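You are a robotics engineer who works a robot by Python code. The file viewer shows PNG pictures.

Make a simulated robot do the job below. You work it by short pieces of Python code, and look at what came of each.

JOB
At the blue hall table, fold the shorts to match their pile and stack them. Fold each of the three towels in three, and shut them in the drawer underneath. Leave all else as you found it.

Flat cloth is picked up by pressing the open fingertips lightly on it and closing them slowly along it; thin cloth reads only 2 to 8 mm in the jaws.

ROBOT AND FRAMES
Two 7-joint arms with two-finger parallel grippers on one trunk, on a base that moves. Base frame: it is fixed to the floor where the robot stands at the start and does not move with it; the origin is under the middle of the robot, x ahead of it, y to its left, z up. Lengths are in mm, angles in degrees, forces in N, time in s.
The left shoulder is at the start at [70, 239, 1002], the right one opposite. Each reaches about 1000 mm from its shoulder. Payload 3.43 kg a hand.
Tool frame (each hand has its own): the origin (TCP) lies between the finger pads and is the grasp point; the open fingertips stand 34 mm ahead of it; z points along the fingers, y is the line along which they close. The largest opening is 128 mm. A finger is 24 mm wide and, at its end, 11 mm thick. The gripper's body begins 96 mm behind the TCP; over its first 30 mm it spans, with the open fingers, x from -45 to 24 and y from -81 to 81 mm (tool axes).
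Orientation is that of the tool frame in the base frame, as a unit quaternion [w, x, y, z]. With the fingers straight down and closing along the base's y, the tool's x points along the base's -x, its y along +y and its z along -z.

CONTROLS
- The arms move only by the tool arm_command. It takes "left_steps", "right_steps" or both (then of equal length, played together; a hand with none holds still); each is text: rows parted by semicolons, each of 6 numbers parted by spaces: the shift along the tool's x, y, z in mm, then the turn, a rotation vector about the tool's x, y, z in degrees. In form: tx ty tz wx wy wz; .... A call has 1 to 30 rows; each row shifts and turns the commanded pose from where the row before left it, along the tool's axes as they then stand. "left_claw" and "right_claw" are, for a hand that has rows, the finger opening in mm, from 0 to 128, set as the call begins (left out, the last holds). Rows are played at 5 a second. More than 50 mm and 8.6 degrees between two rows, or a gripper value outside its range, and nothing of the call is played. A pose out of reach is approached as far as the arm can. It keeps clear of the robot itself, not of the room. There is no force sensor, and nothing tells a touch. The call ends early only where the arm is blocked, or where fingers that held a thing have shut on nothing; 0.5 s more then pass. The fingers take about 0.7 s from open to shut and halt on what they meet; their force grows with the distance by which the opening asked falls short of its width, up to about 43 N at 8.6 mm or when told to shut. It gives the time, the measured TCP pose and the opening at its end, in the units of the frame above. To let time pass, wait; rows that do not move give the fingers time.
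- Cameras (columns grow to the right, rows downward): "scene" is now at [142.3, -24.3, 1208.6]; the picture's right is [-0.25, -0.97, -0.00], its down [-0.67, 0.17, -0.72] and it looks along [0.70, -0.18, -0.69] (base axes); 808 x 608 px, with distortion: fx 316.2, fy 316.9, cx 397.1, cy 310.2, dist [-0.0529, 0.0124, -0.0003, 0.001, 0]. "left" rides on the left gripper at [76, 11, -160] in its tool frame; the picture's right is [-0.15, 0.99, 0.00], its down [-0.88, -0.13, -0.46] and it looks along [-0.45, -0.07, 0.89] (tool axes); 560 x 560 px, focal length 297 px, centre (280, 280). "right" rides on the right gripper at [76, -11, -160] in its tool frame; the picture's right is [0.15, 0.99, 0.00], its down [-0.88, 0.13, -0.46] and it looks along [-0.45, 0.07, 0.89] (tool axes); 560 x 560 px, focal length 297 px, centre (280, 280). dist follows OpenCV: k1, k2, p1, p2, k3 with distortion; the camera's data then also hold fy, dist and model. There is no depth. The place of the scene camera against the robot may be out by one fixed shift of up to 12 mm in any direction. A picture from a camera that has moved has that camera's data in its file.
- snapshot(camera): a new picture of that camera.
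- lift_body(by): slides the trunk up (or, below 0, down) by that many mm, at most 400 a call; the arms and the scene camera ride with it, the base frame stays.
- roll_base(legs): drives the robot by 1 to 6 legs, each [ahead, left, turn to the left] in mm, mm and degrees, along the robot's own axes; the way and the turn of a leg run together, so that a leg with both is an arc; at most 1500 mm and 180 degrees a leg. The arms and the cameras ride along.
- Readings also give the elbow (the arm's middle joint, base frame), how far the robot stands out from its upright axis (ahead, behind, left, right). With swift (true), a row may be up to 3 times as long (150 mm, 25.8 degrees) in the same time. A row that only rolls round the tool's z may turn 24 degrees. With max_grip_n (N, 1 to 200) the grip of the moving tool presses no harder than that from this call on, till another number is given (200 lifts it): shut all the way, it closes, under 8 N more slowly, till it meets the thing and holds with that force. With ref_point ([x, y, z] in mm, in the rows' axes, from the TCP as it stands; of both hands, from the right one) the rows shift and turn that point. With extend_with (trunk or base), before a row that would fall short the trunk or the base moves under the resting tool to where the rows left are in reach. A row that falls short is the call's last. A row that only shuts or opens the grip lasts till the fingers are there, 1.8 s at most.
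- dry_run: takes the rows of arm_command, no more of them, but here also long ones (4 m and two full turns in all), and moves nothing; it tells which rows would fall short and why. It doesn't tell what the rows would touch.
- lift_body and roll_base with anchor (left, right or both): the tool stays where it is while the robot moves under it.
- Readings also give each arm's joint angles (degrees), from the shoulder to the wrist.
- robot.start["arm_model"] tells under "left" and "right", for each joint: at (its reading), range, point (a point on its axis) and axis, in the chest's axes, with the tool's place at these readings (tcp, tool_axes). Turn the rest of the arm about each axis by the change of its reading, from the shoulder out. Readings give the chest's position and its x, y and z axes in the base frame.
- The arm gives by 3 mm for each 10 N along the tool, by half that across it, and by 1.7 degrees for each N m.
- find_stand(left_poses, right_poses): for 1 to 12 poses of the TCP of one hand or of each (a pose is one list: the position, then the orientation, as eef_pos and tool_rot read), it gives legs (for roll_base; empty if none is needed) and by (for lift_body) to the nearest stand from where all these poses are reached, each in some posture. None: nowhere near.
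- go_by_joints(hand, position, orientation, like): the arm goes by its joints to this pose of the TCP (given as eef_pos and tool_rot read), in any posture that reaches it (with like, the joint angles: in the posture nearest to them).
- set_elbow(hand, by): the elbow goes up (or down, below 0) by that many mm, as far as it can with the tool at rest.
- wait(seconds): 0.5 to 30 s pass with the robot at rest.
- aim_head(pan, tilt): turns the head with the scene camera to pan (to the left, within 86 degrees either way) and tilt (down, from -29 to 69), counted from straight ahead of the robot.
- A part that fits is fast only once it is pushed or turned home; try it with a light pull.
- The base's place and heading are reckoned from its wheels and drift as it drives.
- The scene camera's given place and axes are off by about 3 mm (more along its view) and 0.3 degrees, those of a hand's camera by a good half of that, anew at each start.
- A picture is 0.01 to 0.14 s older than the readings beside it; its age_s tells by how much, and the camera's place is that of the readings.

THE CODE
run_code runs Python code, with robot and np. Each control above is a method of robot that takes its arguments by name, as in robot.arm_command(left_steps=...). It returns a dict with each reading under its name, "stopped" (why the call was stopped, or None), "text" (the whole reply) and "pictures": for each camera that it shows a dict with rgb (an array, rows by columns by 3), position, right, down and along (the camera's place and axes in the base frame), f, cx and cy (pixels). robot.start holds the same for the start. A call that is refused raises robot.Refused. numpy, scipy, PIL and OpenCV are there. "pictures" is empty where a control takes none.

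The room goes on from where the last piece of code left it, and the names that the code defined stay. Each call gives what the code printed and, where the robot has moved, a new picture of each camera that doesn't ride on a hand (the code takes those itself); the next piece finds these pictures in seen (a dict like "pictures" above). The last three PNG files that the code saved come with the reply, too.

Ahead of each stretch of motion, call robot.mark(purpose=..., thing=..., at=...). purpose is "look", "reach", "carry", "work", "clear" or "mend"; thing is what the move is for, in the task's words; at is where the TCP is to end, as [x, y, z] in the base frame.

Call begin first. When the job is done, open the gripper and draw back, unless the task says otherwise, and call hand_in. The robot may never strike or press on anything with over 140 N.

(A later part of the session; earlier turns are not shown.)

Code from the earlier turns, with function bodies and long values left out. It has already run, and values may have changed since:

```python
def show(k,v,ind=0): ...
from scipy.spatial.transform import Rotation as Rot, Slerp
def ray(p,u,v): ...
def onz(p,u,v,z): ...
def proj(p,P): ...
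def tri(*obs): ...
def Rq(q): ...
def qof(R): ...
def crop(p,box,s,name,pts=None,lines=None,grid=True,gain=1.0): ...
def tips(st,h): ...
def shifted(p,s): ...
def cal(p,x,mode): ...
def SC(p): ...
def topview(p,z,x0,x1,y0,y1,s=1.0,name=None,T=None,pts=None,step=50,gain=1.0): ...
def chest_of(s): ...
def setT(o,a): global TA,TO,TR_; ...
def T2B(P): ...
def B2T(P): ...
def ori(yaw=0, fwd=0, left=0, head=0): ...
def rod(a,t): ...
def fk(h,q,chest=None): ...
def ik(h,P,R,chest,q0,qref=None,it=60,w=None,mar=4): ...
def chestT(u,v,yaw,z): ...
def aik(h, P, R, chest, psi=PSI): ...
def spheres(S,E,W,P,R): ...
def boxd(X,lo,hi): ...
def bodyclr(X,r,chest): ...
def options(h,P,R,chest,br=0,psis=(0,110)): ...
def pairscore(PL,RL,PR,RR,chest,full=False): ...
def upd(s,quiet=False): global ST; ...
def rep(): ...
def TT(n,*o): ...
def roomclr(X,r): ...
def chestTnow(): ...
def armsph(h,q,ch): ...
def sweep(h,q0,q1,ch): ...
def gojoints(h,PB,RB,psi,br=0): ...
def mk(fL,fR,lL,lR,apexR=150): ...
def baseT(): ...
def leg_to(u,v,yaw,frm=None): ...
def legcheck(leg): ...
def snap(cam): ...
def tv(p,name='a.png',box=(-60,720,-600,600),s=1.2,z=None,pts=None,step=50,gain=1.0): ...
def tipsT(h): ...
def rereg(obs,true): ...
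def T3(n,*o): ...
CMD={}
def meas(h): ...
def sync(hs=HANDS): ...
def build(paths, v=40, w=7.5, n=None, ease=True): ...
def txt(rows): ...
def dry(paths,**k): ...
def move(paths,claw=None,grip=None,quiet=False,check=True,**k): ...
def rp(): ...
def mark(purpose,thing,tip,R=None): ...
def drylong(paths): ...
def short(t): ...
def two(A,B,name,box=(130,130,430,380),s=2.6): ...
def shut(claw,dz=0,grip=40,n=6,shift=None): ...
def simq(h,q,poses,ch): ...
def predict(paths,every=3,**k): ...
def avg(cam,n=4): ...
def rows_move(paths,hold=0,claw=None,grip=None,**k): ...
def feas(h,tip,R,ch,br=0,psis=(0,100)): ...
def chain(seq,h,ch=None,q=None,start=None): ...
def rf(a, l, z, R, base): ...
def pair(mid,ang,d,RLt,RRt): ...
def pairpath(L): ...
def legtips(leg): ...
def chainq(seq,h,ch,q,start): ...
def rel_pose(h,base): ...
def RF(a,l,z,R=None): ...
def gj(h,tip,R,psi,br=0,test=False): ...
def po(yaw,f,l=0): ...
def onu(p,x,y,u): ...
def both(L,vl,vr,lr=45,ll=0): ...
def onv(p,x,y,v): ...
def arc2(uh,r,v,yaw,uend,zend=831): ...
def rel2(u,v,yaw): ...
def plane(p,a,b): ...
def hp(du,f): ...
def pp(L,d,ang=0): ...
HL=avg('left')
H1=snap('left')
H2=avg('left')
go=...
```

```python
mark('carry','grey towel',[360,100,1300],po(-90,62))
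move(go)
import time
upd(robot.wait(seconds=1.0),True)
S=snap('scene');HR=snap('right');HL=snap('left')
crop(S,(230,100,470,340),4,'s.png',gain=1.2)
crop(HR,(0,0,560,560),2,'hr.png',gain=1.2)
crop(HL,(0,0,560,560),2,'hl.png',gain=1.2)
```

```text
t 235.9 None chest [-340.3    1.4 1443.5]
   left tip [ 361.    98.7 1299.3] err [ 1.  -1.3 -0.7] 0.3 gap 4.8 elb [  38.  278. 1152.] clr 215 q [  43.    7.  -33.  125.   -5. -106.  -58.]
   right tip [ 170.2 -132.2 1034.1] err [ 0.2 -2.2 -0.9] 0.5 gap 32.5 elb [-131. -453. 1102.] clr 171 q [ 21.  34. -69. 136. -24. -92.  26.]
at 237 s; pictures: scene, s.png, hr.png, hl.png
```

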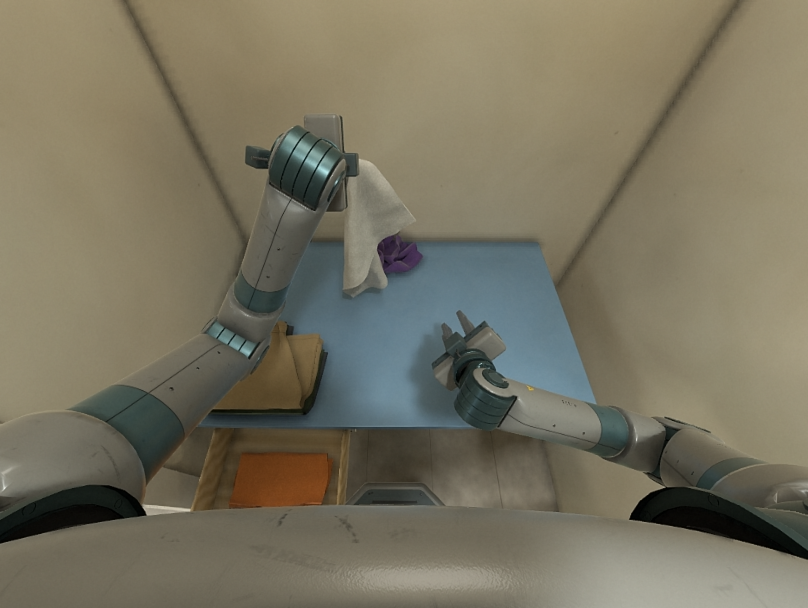

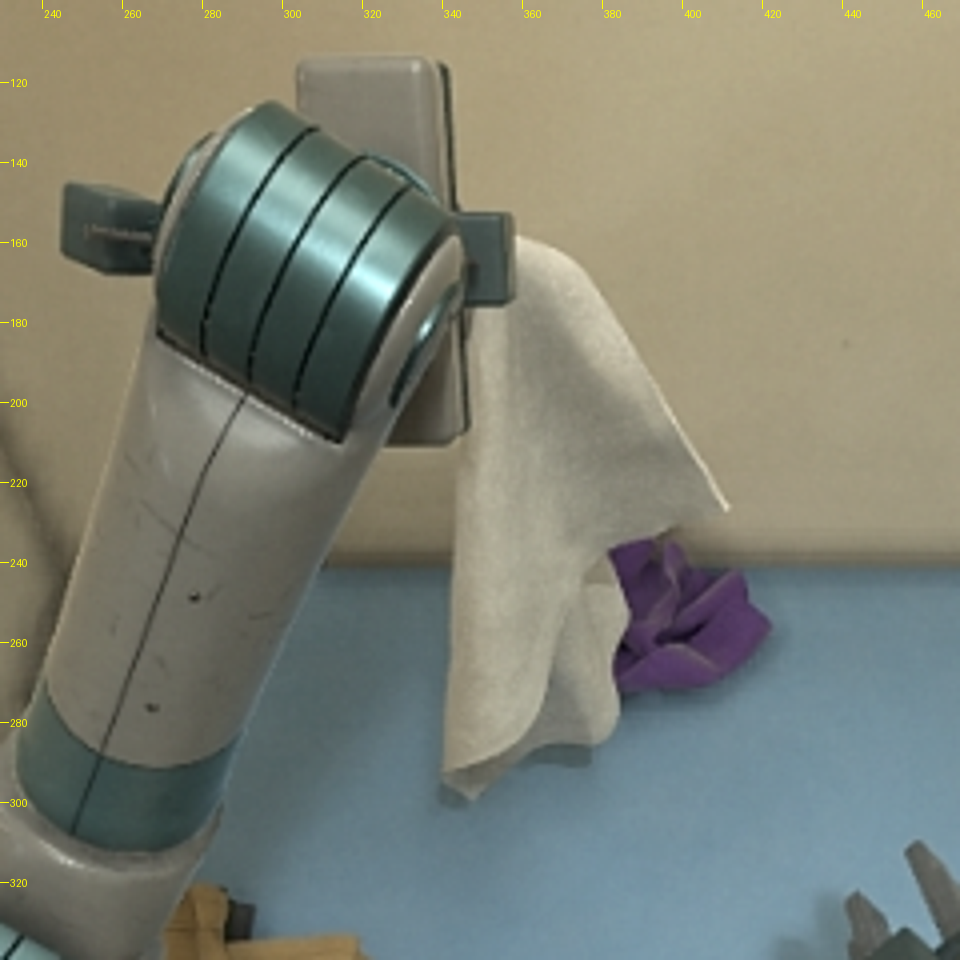

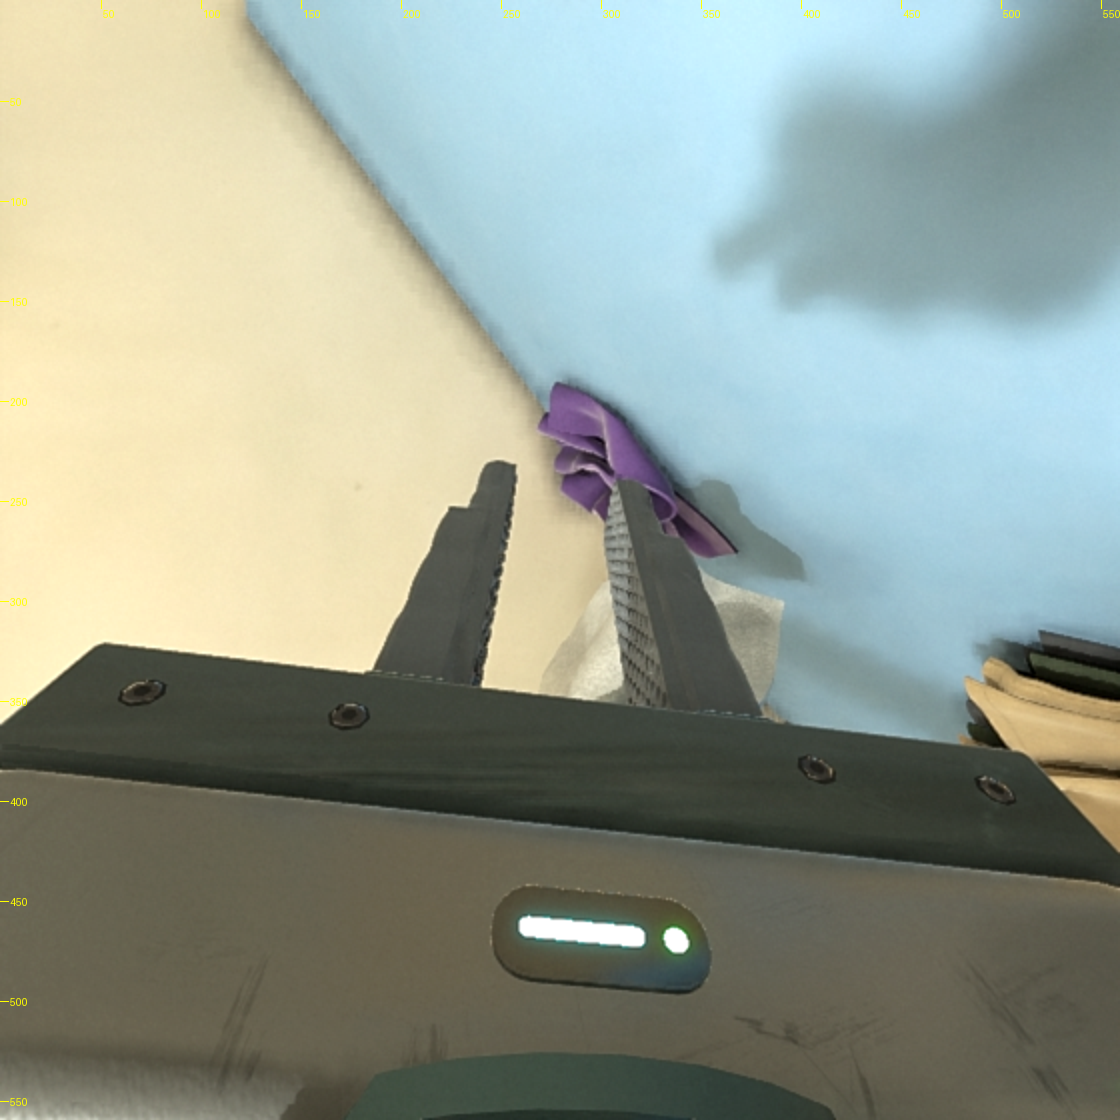

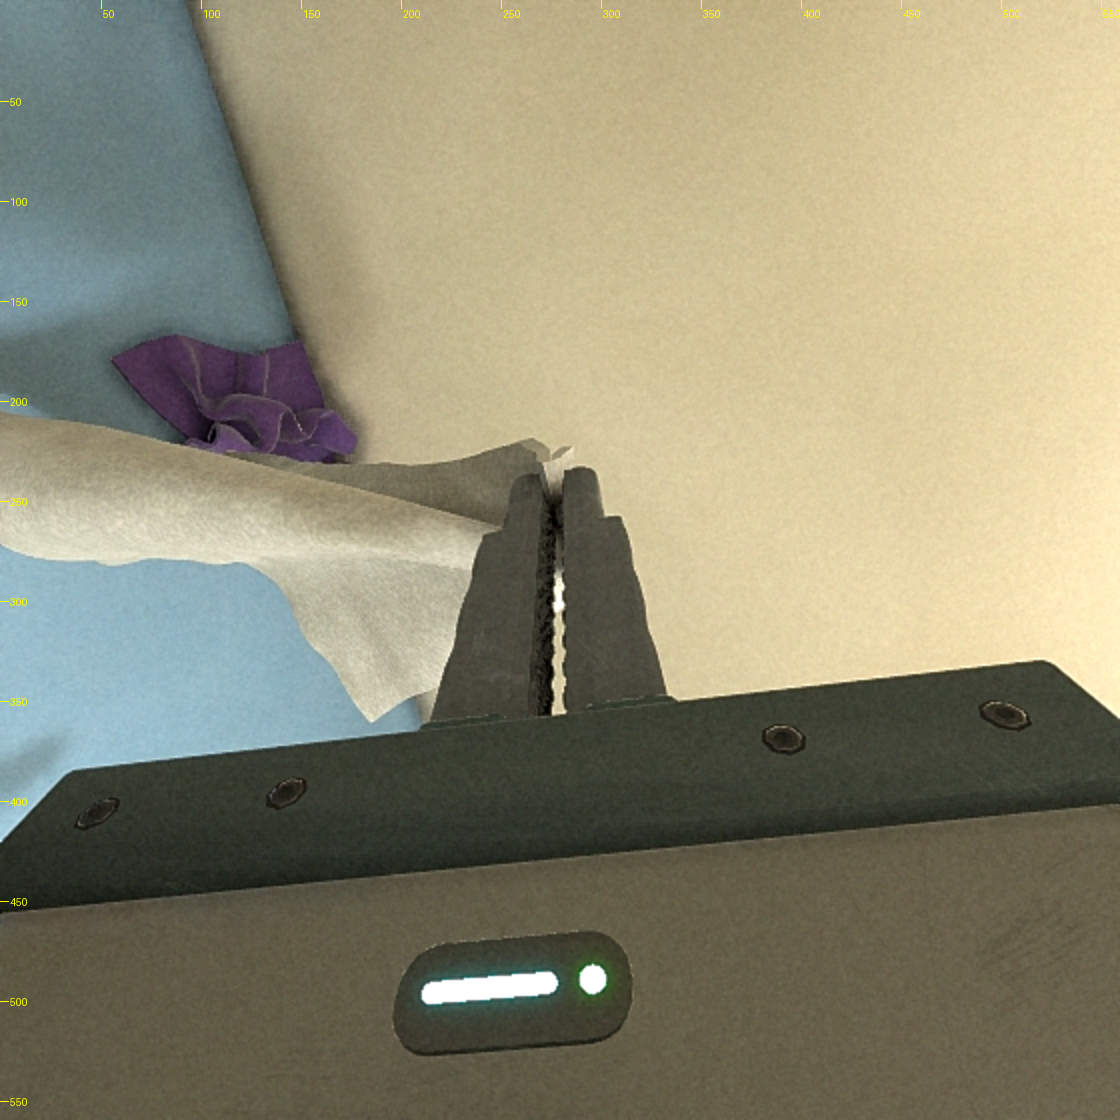

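```python
S=snap('scene');HL=snap('left')
B=T3('B',(S,411,227),(HL,185,360))
crop(S,(340,150,430,300),7,'s.png',gain=1.2)
crop(HL,(100,200,300,380),6,'hl.png',gain=1.2)
print(B2T(S['position']),B2T(HL['position']))
```

```text
B [ 355.5  -40.3 1148.2] [5.3, 5.3]
[-219.3   -3.7 1625.4] [ 195.6  175.1 1400.7]
at 241 s; pictures: s.png, hl.png
```

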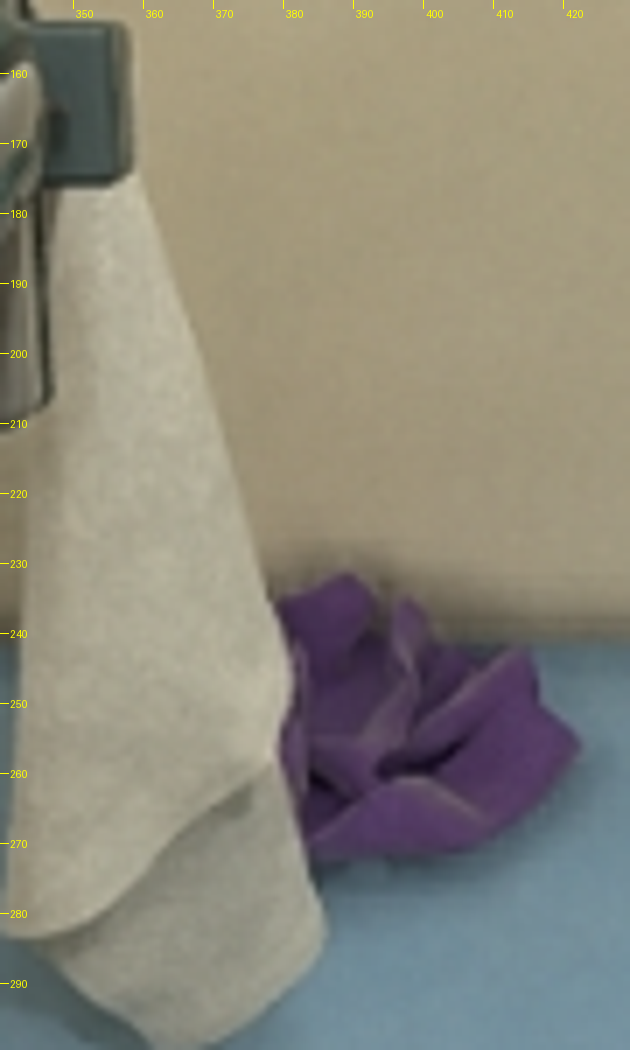

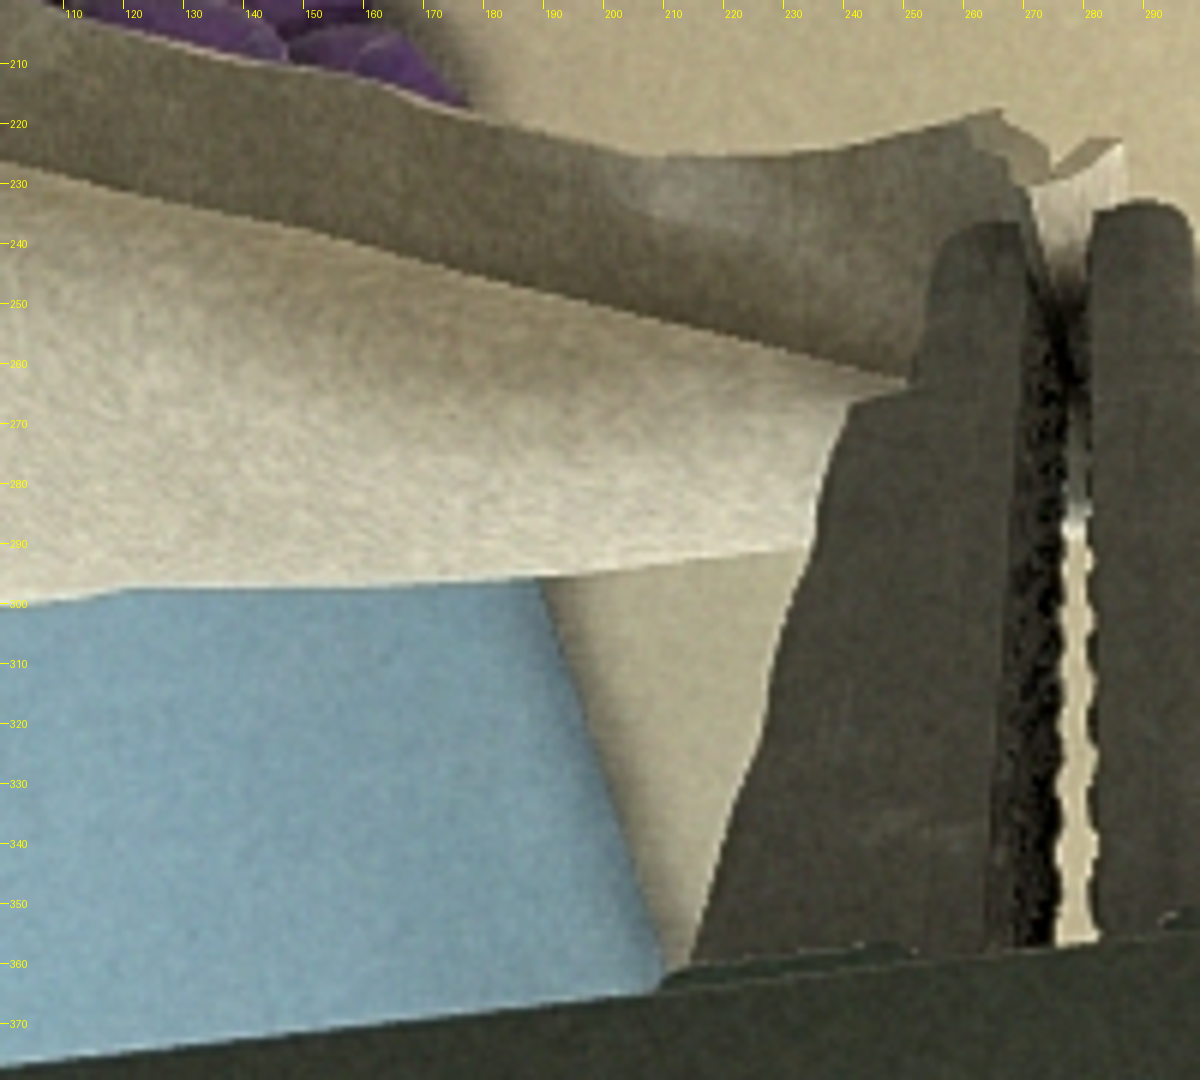

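```python
S0_=snap('scene');time.sleep(0.4);S=snap('scene');HL=snap('left');HR=snap('right')
two(S0_,S,'s.png',box=(320,140,440,320),s=6)
crop(HL,(0,150,320,400),4,'hl.png',gain=1.2)
crop(HR,(200,200,460,400),4,'hr.png',gain=1.0)
```

```text
at 245 s; pictures: s.png, hl.png, hr.png
```

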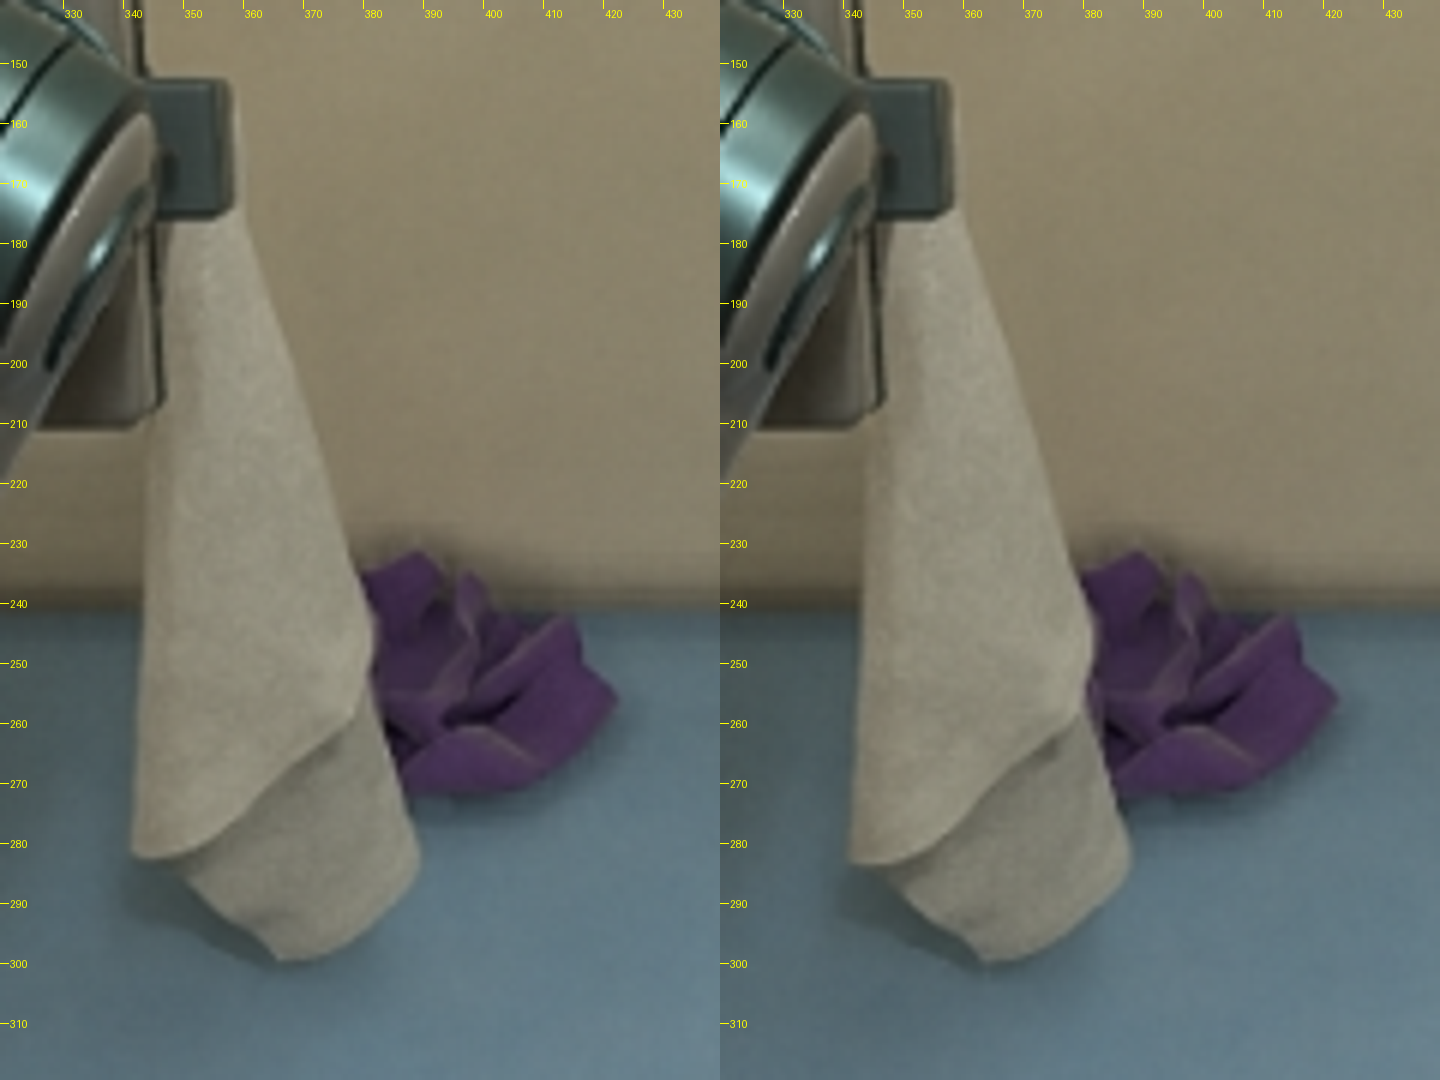

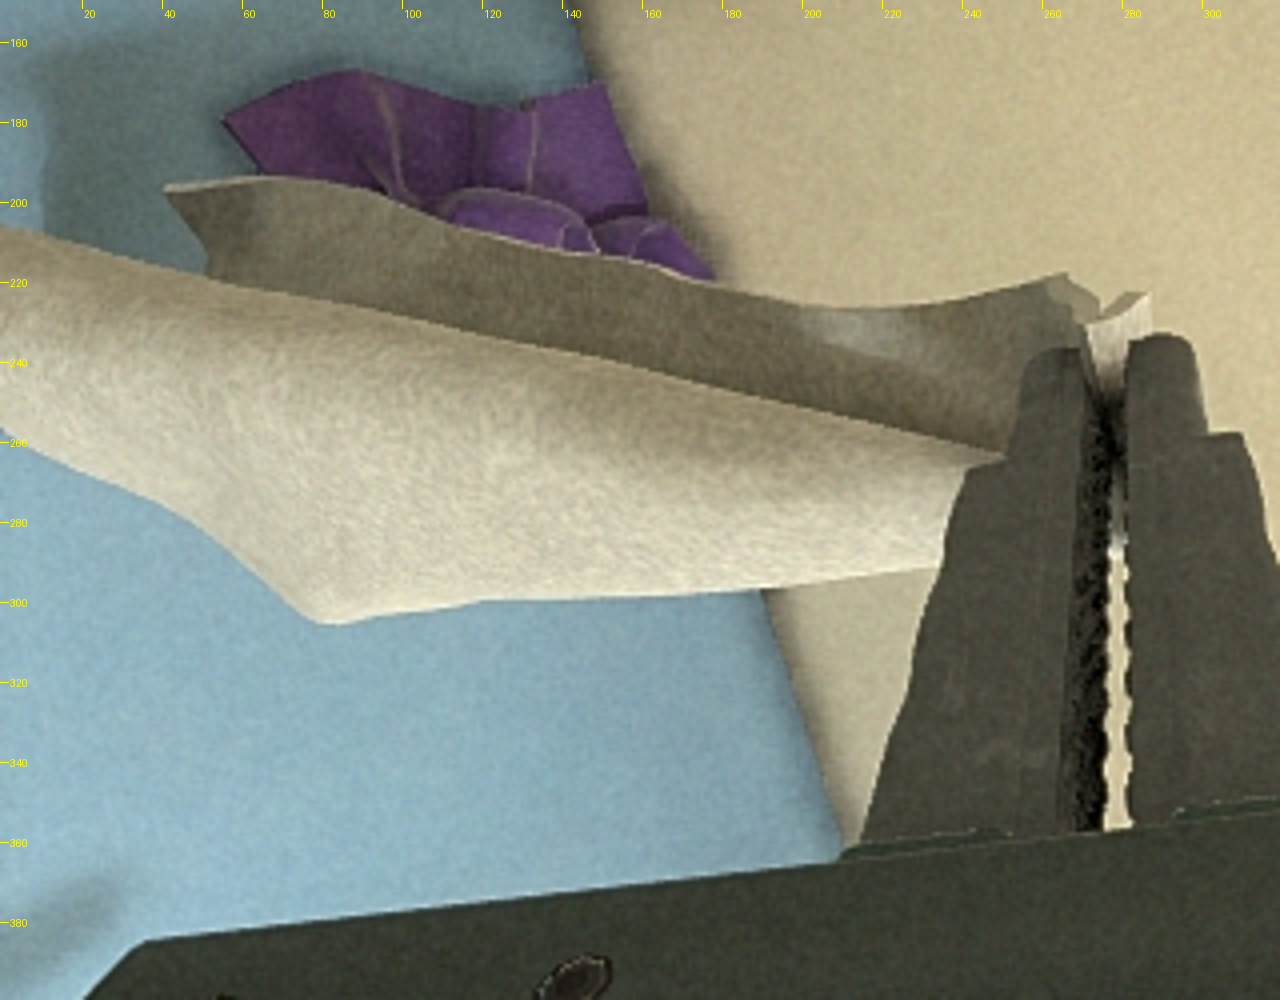

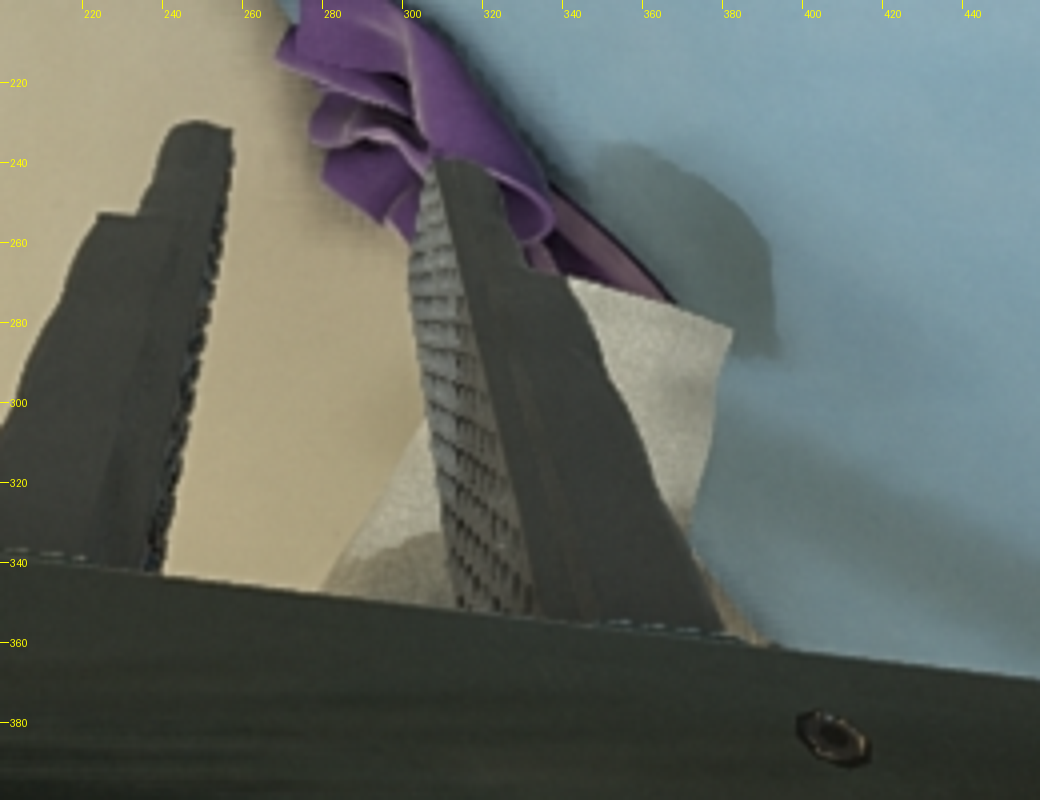

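```python
S=avg('scene',3);HL=avg('left',3)
two(S,HL,'x.png')
a=crop(S,(335,215,400,305),11,'s.png',gain=1.3)
crop(HL,(0,190,150,330),7,'hl.png',gain=1.1)
B=T3('B',(S,380,259),(HL,80,305))
print(np.linalg.norm(B-CMD['left'][0]))
```

```text
B [ 324.6   37.4 1065.4] [3.4, 3.4]
245.3874687168801
at 246 s; pictures: x.png, s.png, hl.png
```

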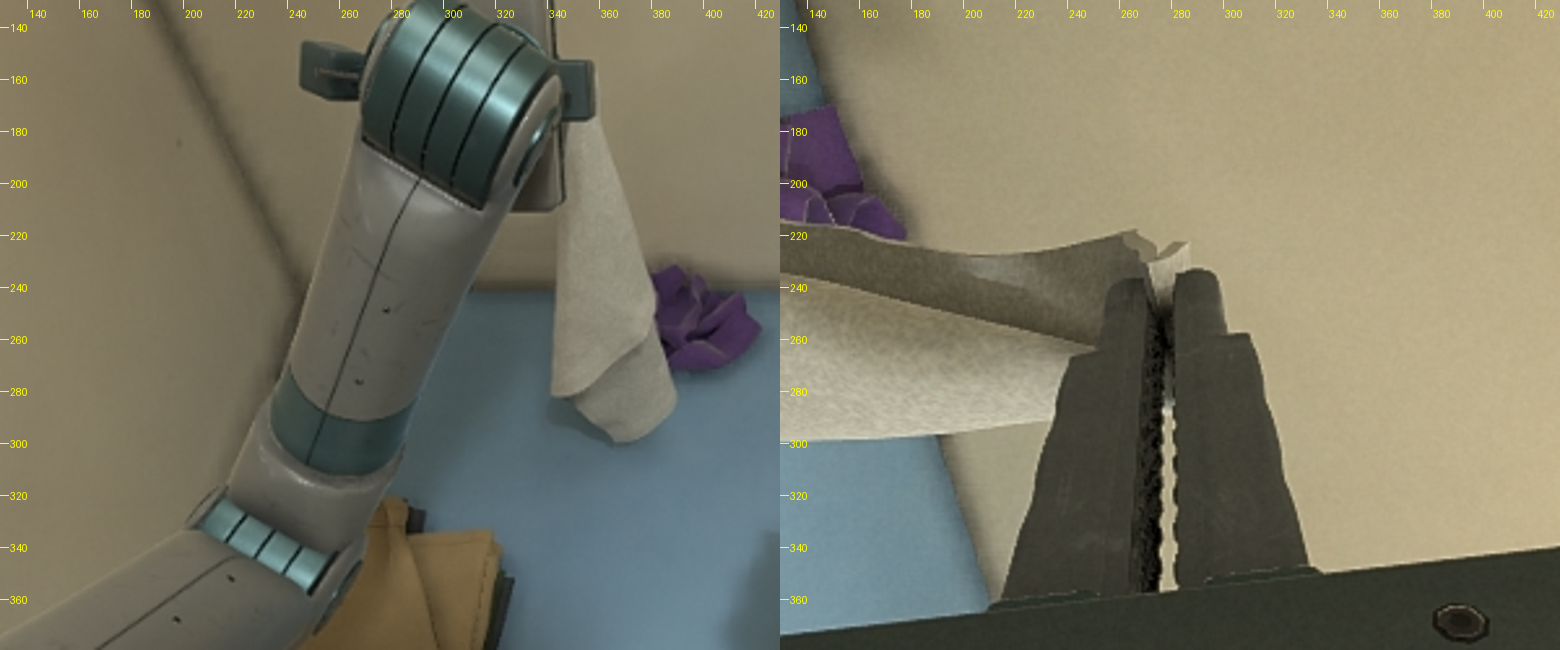

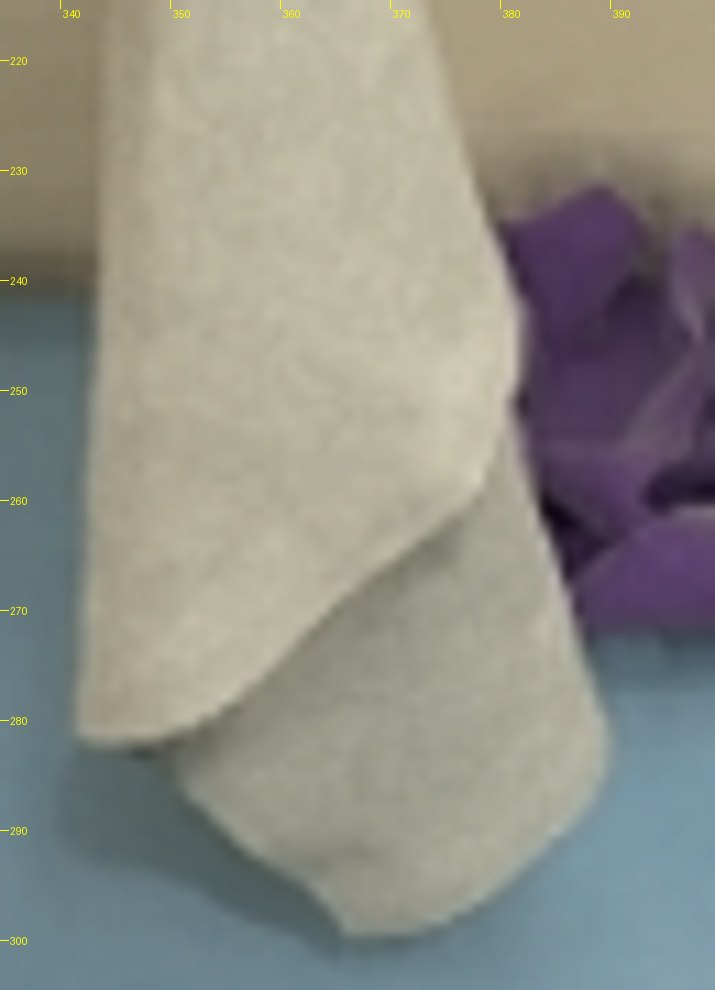

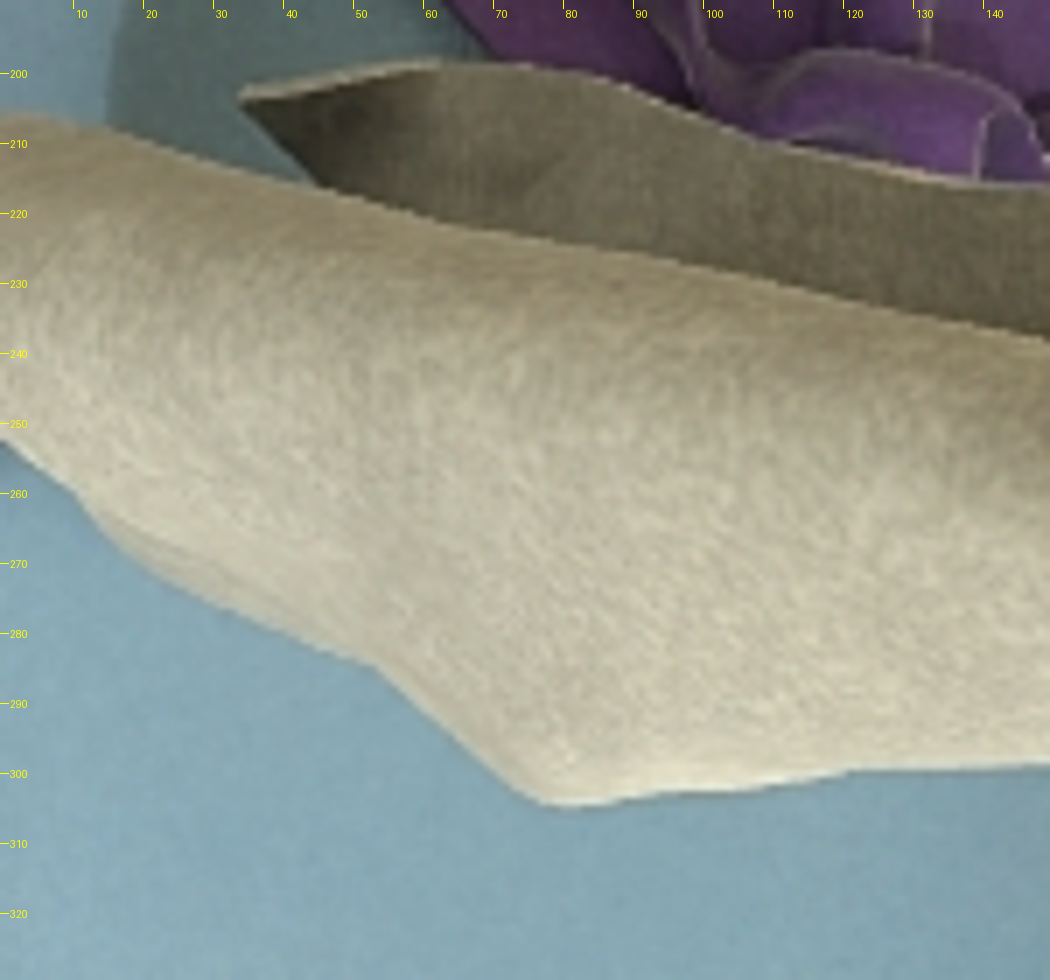

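```python
def axes(z,x):
    z=np.array(z,float);z/=np.linalg.norm(z);x=np.array(x,float);x=x-z*(x@z);x/=np.linalg.norm(x);return Rot.from_matrix(np.c_[x,np.cross(z,x),z])
def hd(head,el): return np.array([np.cos(np.radians(head))*np.cos(np.radians(el)),np.sin(np.radians(head))*np.cos(np.radians(el)),np.sin(np.radians(el))])
print(CMD['right'][1].as_matrix().round(2))
for head,el in((65,10),(75,10)):
  for x in([0,0,-1],[0.7,-0.4,-0.7]):
    R=axes(hd(head,el),x)
    print(head,el,x,np.degrees((CMD['right'][1].inv()*R).magnitude()).round(),feas('right',[330,-70,1075],R,chestTnow(),psis=(-30,120)))
go={'right':[([330,-70,1075],axes(hd(68,10),[0.3,-0.2,-1]))]}
predict(go)
```

```text
[[-0.4 -0.4  0.8]
 [-0.7  0.7  0. ]
 [-0.6 -0.6 -0.5]]
65 10 [0, 0, -1] 80.0 -30..120  [  19.   20.  -20.   75.  129.  -53. -100.] clr 142
65 10 [0.7, -0.4, -0.7] 77.0 -30..120  [  19.   20.  -20.   75.  129.  -53. -150.] clr 142
75 10 [0, 0, -1] 86.0 -30..120  [  26.   19.  -21.   65.  129.  -67. -100.] clr 142
75 10 [0.7, -0.4, -0.7] 85.0 -30..120  [  26.   19.  -21.   65.  129.  -67. -150.] clr 142
right 12 rows
    2 [ 206. -116. 1044.] q [ 23.  44. -67. 132. -19. -63.  33.] e 0 elb [-134. -514. 1148.] clr 116 128
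    5 [ 250. -100. 1055.] q [ 24.  49. -62. 119. -22. -25.  44.] e 0 elb [-137. -542. 1174.] clr 88 216
    8 [ 294.  -84. 1066.] q [ 21.  41. -48.  97. -27.  15.  49.] e 0 elb [-130. -500. 1136.] clr 130 233
    11 [ 330.  -70. 1075.] q [ 28.  30. -44.  72. -23.  48.  44.] e 0 elb [ -73. -434. 1119.] clr 142 193
every row is in reach
at 246 s; pictures: scene
```

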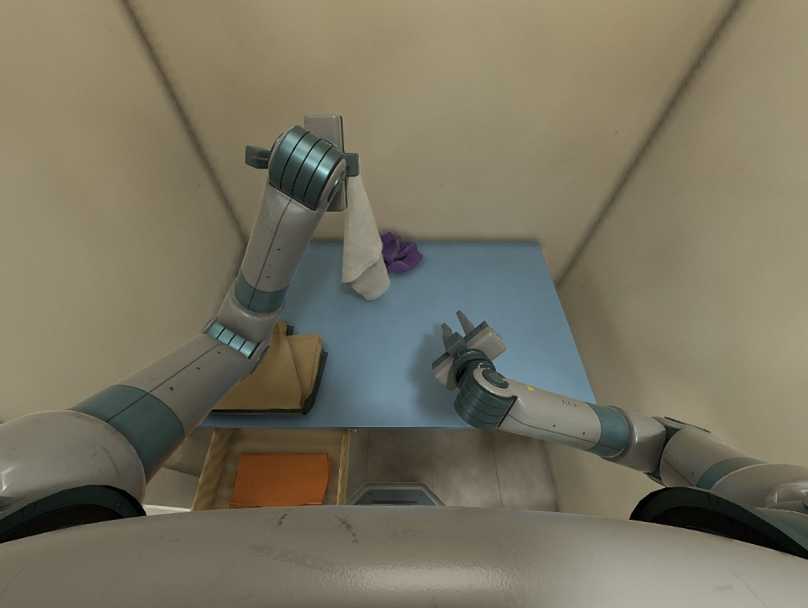

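```python
go={'right':[([335,-75,1075],axes(hd(70,10),[0.3,-0.2,-1]))]}
mark('reach','grey towel',[370,50,1080],go['right'][0][1])
move(go)
S=avg('scene',2);HL=avg('left',2);HR=avg('right',2)
crop(HR,(80,20,480,400),3,'hr.png',gain=1.0)
crop(S,(320,140,520,340),5,'s.png',gain=1.2)
```

```text
t 249.0 None chest [-339.7    0.9 1443. ]
   left tip [ 359.9   98.2 1300. ] err [-0.1 -1.8  0. ] 0.3 gap 4.8 elb [  39.  277. 1152.] clr 216 q [  44.    7.  -33.  125.   -4. -106.  -58.]
   right tip [ 335.   -77.7 1074.2] err [ 0.  -2.7 -0.8] 0.4 gap 32.5 elb [ -62. -443. 1132.] clr 145 q [ 31.  32. -48.  70. -20.  50.  43.]
at 249 s; pictures: scene, hr.png, s.png
```

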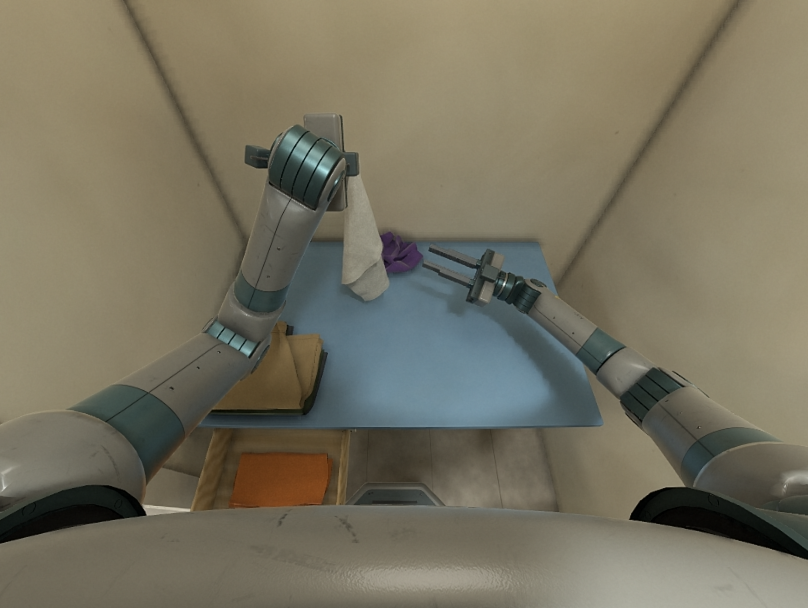

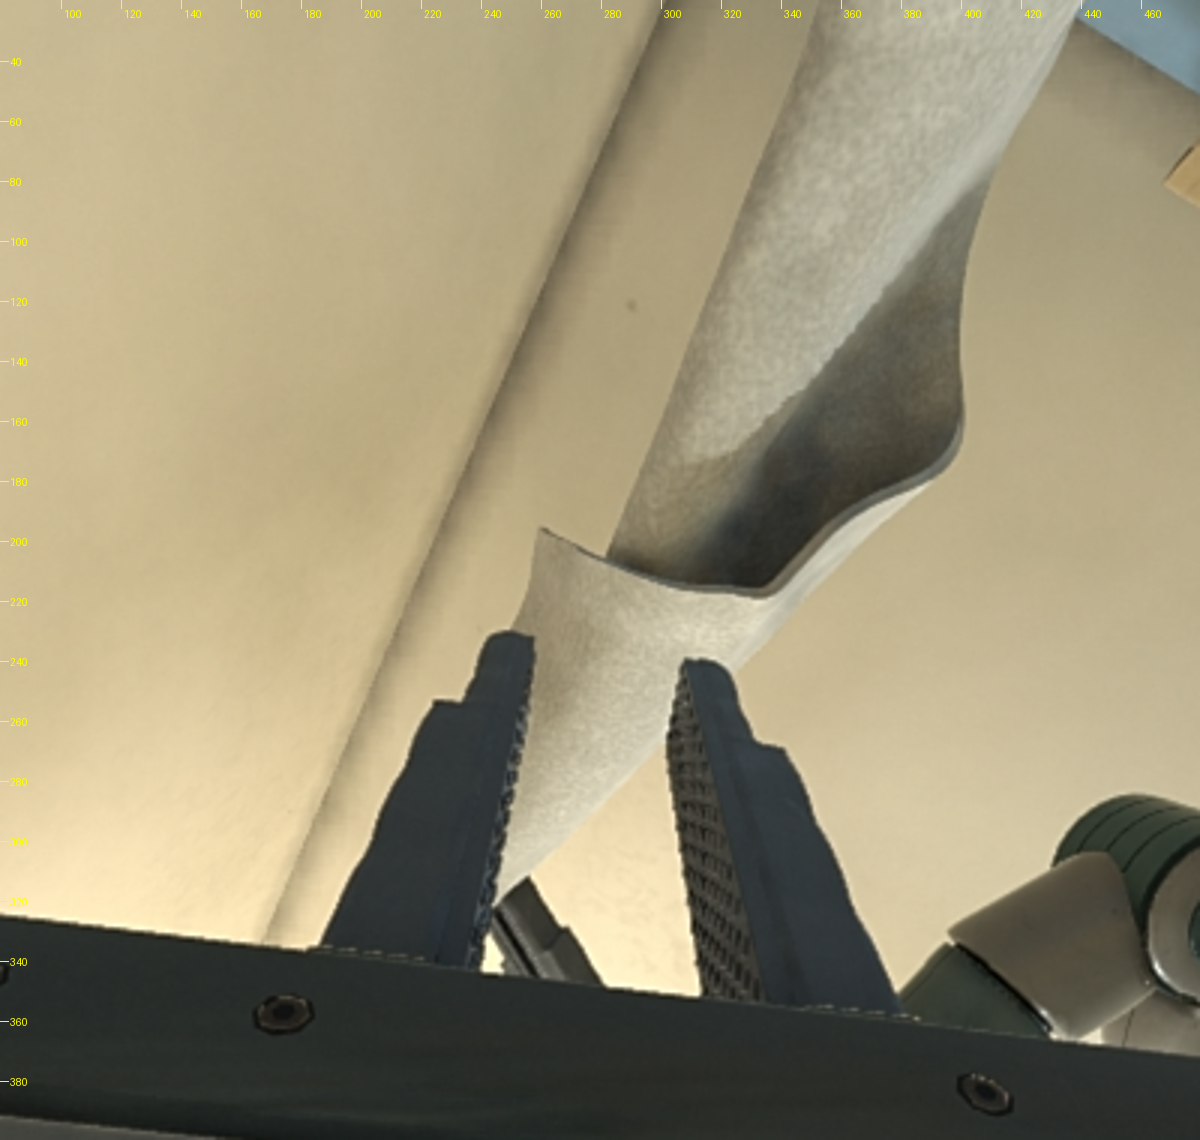

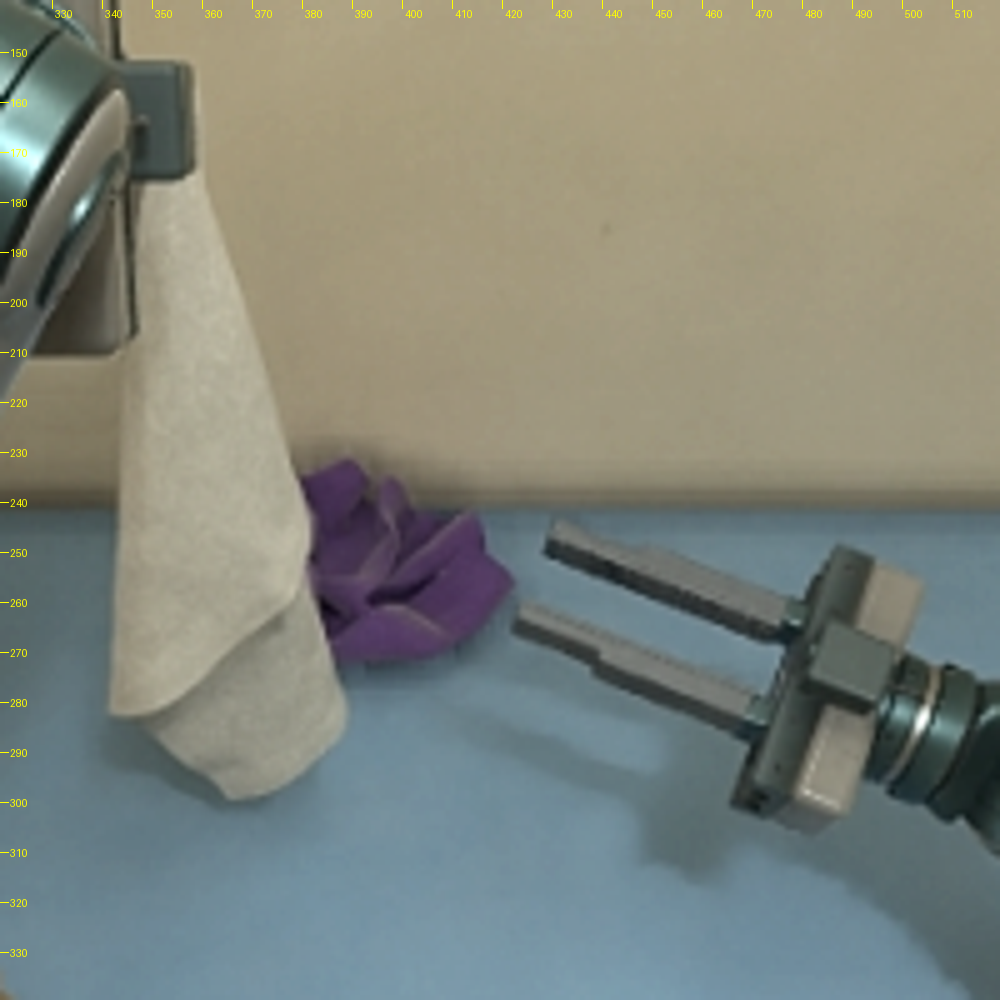

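```python
A=meas('left')[0]
K=T3('bend',(HR,334,218),(S,378.5,259))
K2=T3('bend',(HR,334,218),(HL,78,304))
F=T3('fold',(HR,400,160),(S,342,282))
o,d=ray(HR,260,196);o=B2T(o);d=TR_.inv().apply(d);d/=np.linalg.norm(d)
for t in range(280,400,10):
    P=o+d*t;print(t,P.round(),'dA',np.linalg.norm(P-A).round(),'dK',np.linalg.norm(P-K).round(),proj(S,T2B(P[None])).round(),proj(HL,T2B(P[None])).round())
```

```text
bend [ 323.9   37.8 1070.1] [0.6, 0.6]
bend [ 321.9   42.7 1070.8] [3.0, 3.0]
fold [ 306.1  134.1 1002.9] [0.9, 0.9]
280 [ 388.  -10. 1078.] dA 249.0 dK 81.0 [[398. 238.]] [[152. 312.]]
290 [ 391.   -2. 1081.] dA 242.0 dK 78.0 [[395. 236.]] [[154. 306.]]
300 [ 394.    7. 1085.] dA 236.0 dK 78.0 [[391. 235.]] [[155. 299.]]
310 [ 397.   16. 1089.] dA 230.0 dK 78.0 [[388. 233.]] [[157. 292.]]
320 [ 400.   25. 1092.] dA 224.0 dK 80.0 [[384. 231.]] [[158. 285.]]
330 [ 402.   34. 1096.] dA 218.0 dK 83.0 [[381. 229.]] [[159. 278.]]
340 [ 405.   43. 1100.] dA 213.0 dK 87.0 [[377. 227.]] [[161. 271.]]
350 [ 408.   52. 1103.] dA 208.0 dK 92.0 [[374. 225.]] [[162. 264.]]
360 [ 411.   60. 1107.] dA 203.0 dK 97.0 [[370. 223.]] [[164. 256.]]
370 [ 414.   69. 1111.] dA 199.0 dK 104.0 [[366. 221.]] [[166. 249.]]
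380 [ 417.   78. 1114.] dA 195.0 dK 110.0 [[363. 219.]] [[167. 241.]]
390 [ 420.   87. 1118.] dA 192.0 dK 118.0 [[359. 217.]] [[169. 233.]]
at 249 s; pictures: none, as the robot has not moved
```

```python
Rz=lambda a:Rot.from_euler('z',a,degrees=True)
R0_=CMD['left'][1]
Bc=np.array([408,52,1103.]);
th=-100
A2=np.array([365,95,1300.])
B2=A2+Rz(th).apply(Bc-A);K2=A2+Rz(th).apply(K-A);print(B2,K2)
up=(A2-B2)/np.linalg.norm(A2-B2)
Rg=axes((K2-B2)-up*((K2-B2)@up),-up);print(Rg.as_matrix().round(2))
go={'left':[(A2,Rz(th)*R0_)],'right':[(B2-95*Rg.apply([0,0,1])+15*up,Rg)]}
predict(go,w=6)
```

```text
[ 311.1   55.6 1103. ] [ 311.7  140.9 1070.1]
[[-0.3 -1.   0.1]
 [-0.2  0.1  1. ]
 [-0.9  0.2 -0.2]]
left 18 rows
    2 [ 361.   99. 1300.] q [ 42.  13. -26. 126.  14. -97. -66.] e 0 elb [  29.  323. 1148.] clr 170 158
    5 [ 362.   98. 1300.] q [ 41.  19. -20. 122.  37. -86. -78.] e 0 elb [  19.  373. 1157.] clr 120 182
    8 [ 362.   98. 1300.] q [ 43.  24. -17. 113.  59. -80. -96.] e 0 elb [  20.  407. 1176.] clr 86 204
    11 [ 363.   97. 1300.] q [  48.   25.  -17.   99.   79.  -82. -117.] e 0 elb [  39.  414. 1203.] clr 79 216
    14 [ 364.   96. 1300.] q [  55.   23.  -19.   82.   92.  -92. -137.] e 0 elb [  71.  399. 1239.] clr 94 221
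    17 [ 365.   95. 1300.] q [  63.   19.  -22.   64.   98. -103. -153.] e 0 elb [ 104.  372. 1282.] clr 121 224
right 18 rows
    2 [ 331.  -69. 1084.] q [ 34.  34. -52.  73. -21.  47.  51.] e 0 elb [ -49. -457. 1149.] clr 169 214
    5 [ 327.  -62. 1095.] q [ 39.  37. -58.  77. -22.  44.  61.] e 0 elb [ -36. -474. 1174.] clr 156 230
    8 [ 323.  -55. 1106.] q [ 44.  39. -64.  80. -23.  42.  72.] e 0 elb [ -20. -486. 1201.] clr 144 243
    11 [ 318.  -47. 1117.] q [ 50.  40. -70.  81. -24.  42.  82.] e 0 elb [  -2. -492. 1229.] clr 138 253
    14 [ 314.  -40. 1128.] q [ 56.  41. -75.  82. -25.  43.  92.] e 0 elb [  16. -493. 1256.] clr 137 259
    17 [ 310.  -34. 1137.] q [ 60.  40. -79.  81. -26.  45.  99.] e 0 elb [  31. -490. 1276.] clr 140 262
every row is in reach
at 250 s; pictures: scene
```

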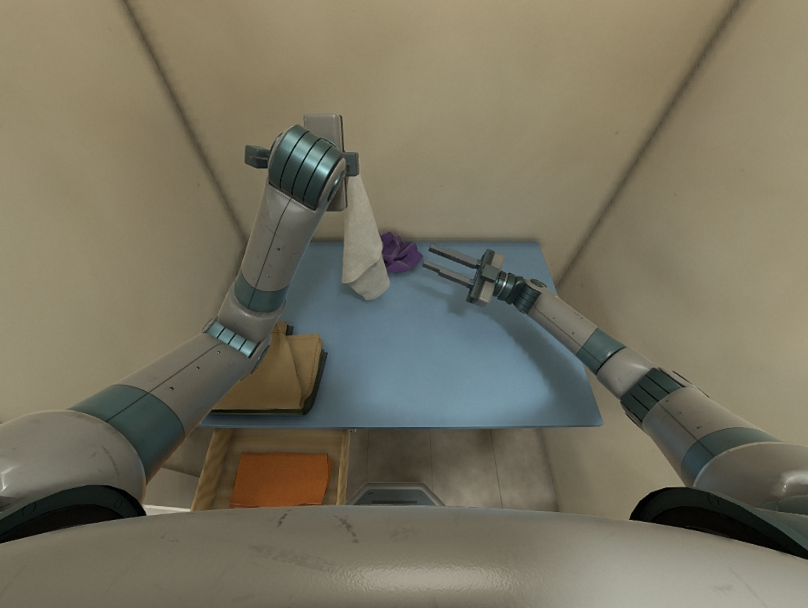

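```python
Rg=axes(hd(85,-6),-up)
go={'left':[(A2,Rz(th)*R0_)],'right':[([303,-45,1125],Rg)]}
mark('reach','grey towel',[314,105,1110],Rg)
move(go,w=5.5)
```

```text
t 255.0 None chest [-338.2    2.  1443.5]
   left tip [ 364.7   94.7 1299.5] err [-0.3 -0.3 -0.5] 0.1 gap 4.8 elb [  99.  373. 1279.] clr 120 q [  62.   19.  -21.   66.   97. -103. -151.]
   right tip [ 303.4  -46.7 1124. ] err [ 0.4 -1.7 -1. ] 0.3 gap 32.5 elb [   3. -496. 1244.] clr 135 q [ 53.  41. -73.  82. -22.  46.  92.]
at 255 s; pictures: scene
```

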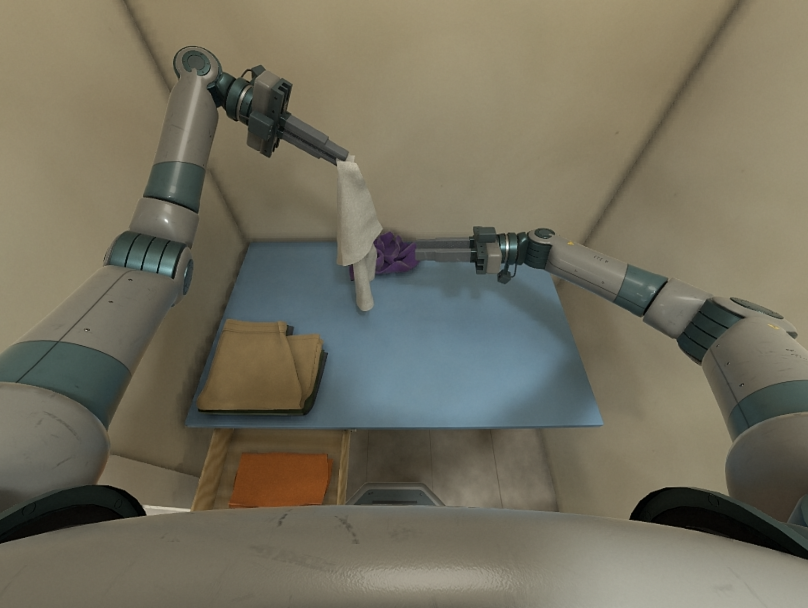

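```python
Ha=snap('right');time.sleep(0.35);S=snap('scene');HL=snap('left');HR=snap('right')
two(Ha,HR,'hr.png',box=(140,60,440,360),s=2.6)
crop(S,(300,130,480,320),5,'s.png',gain=1.2)
```

```text
at 256 s; pictures: hr.png, s.png
```

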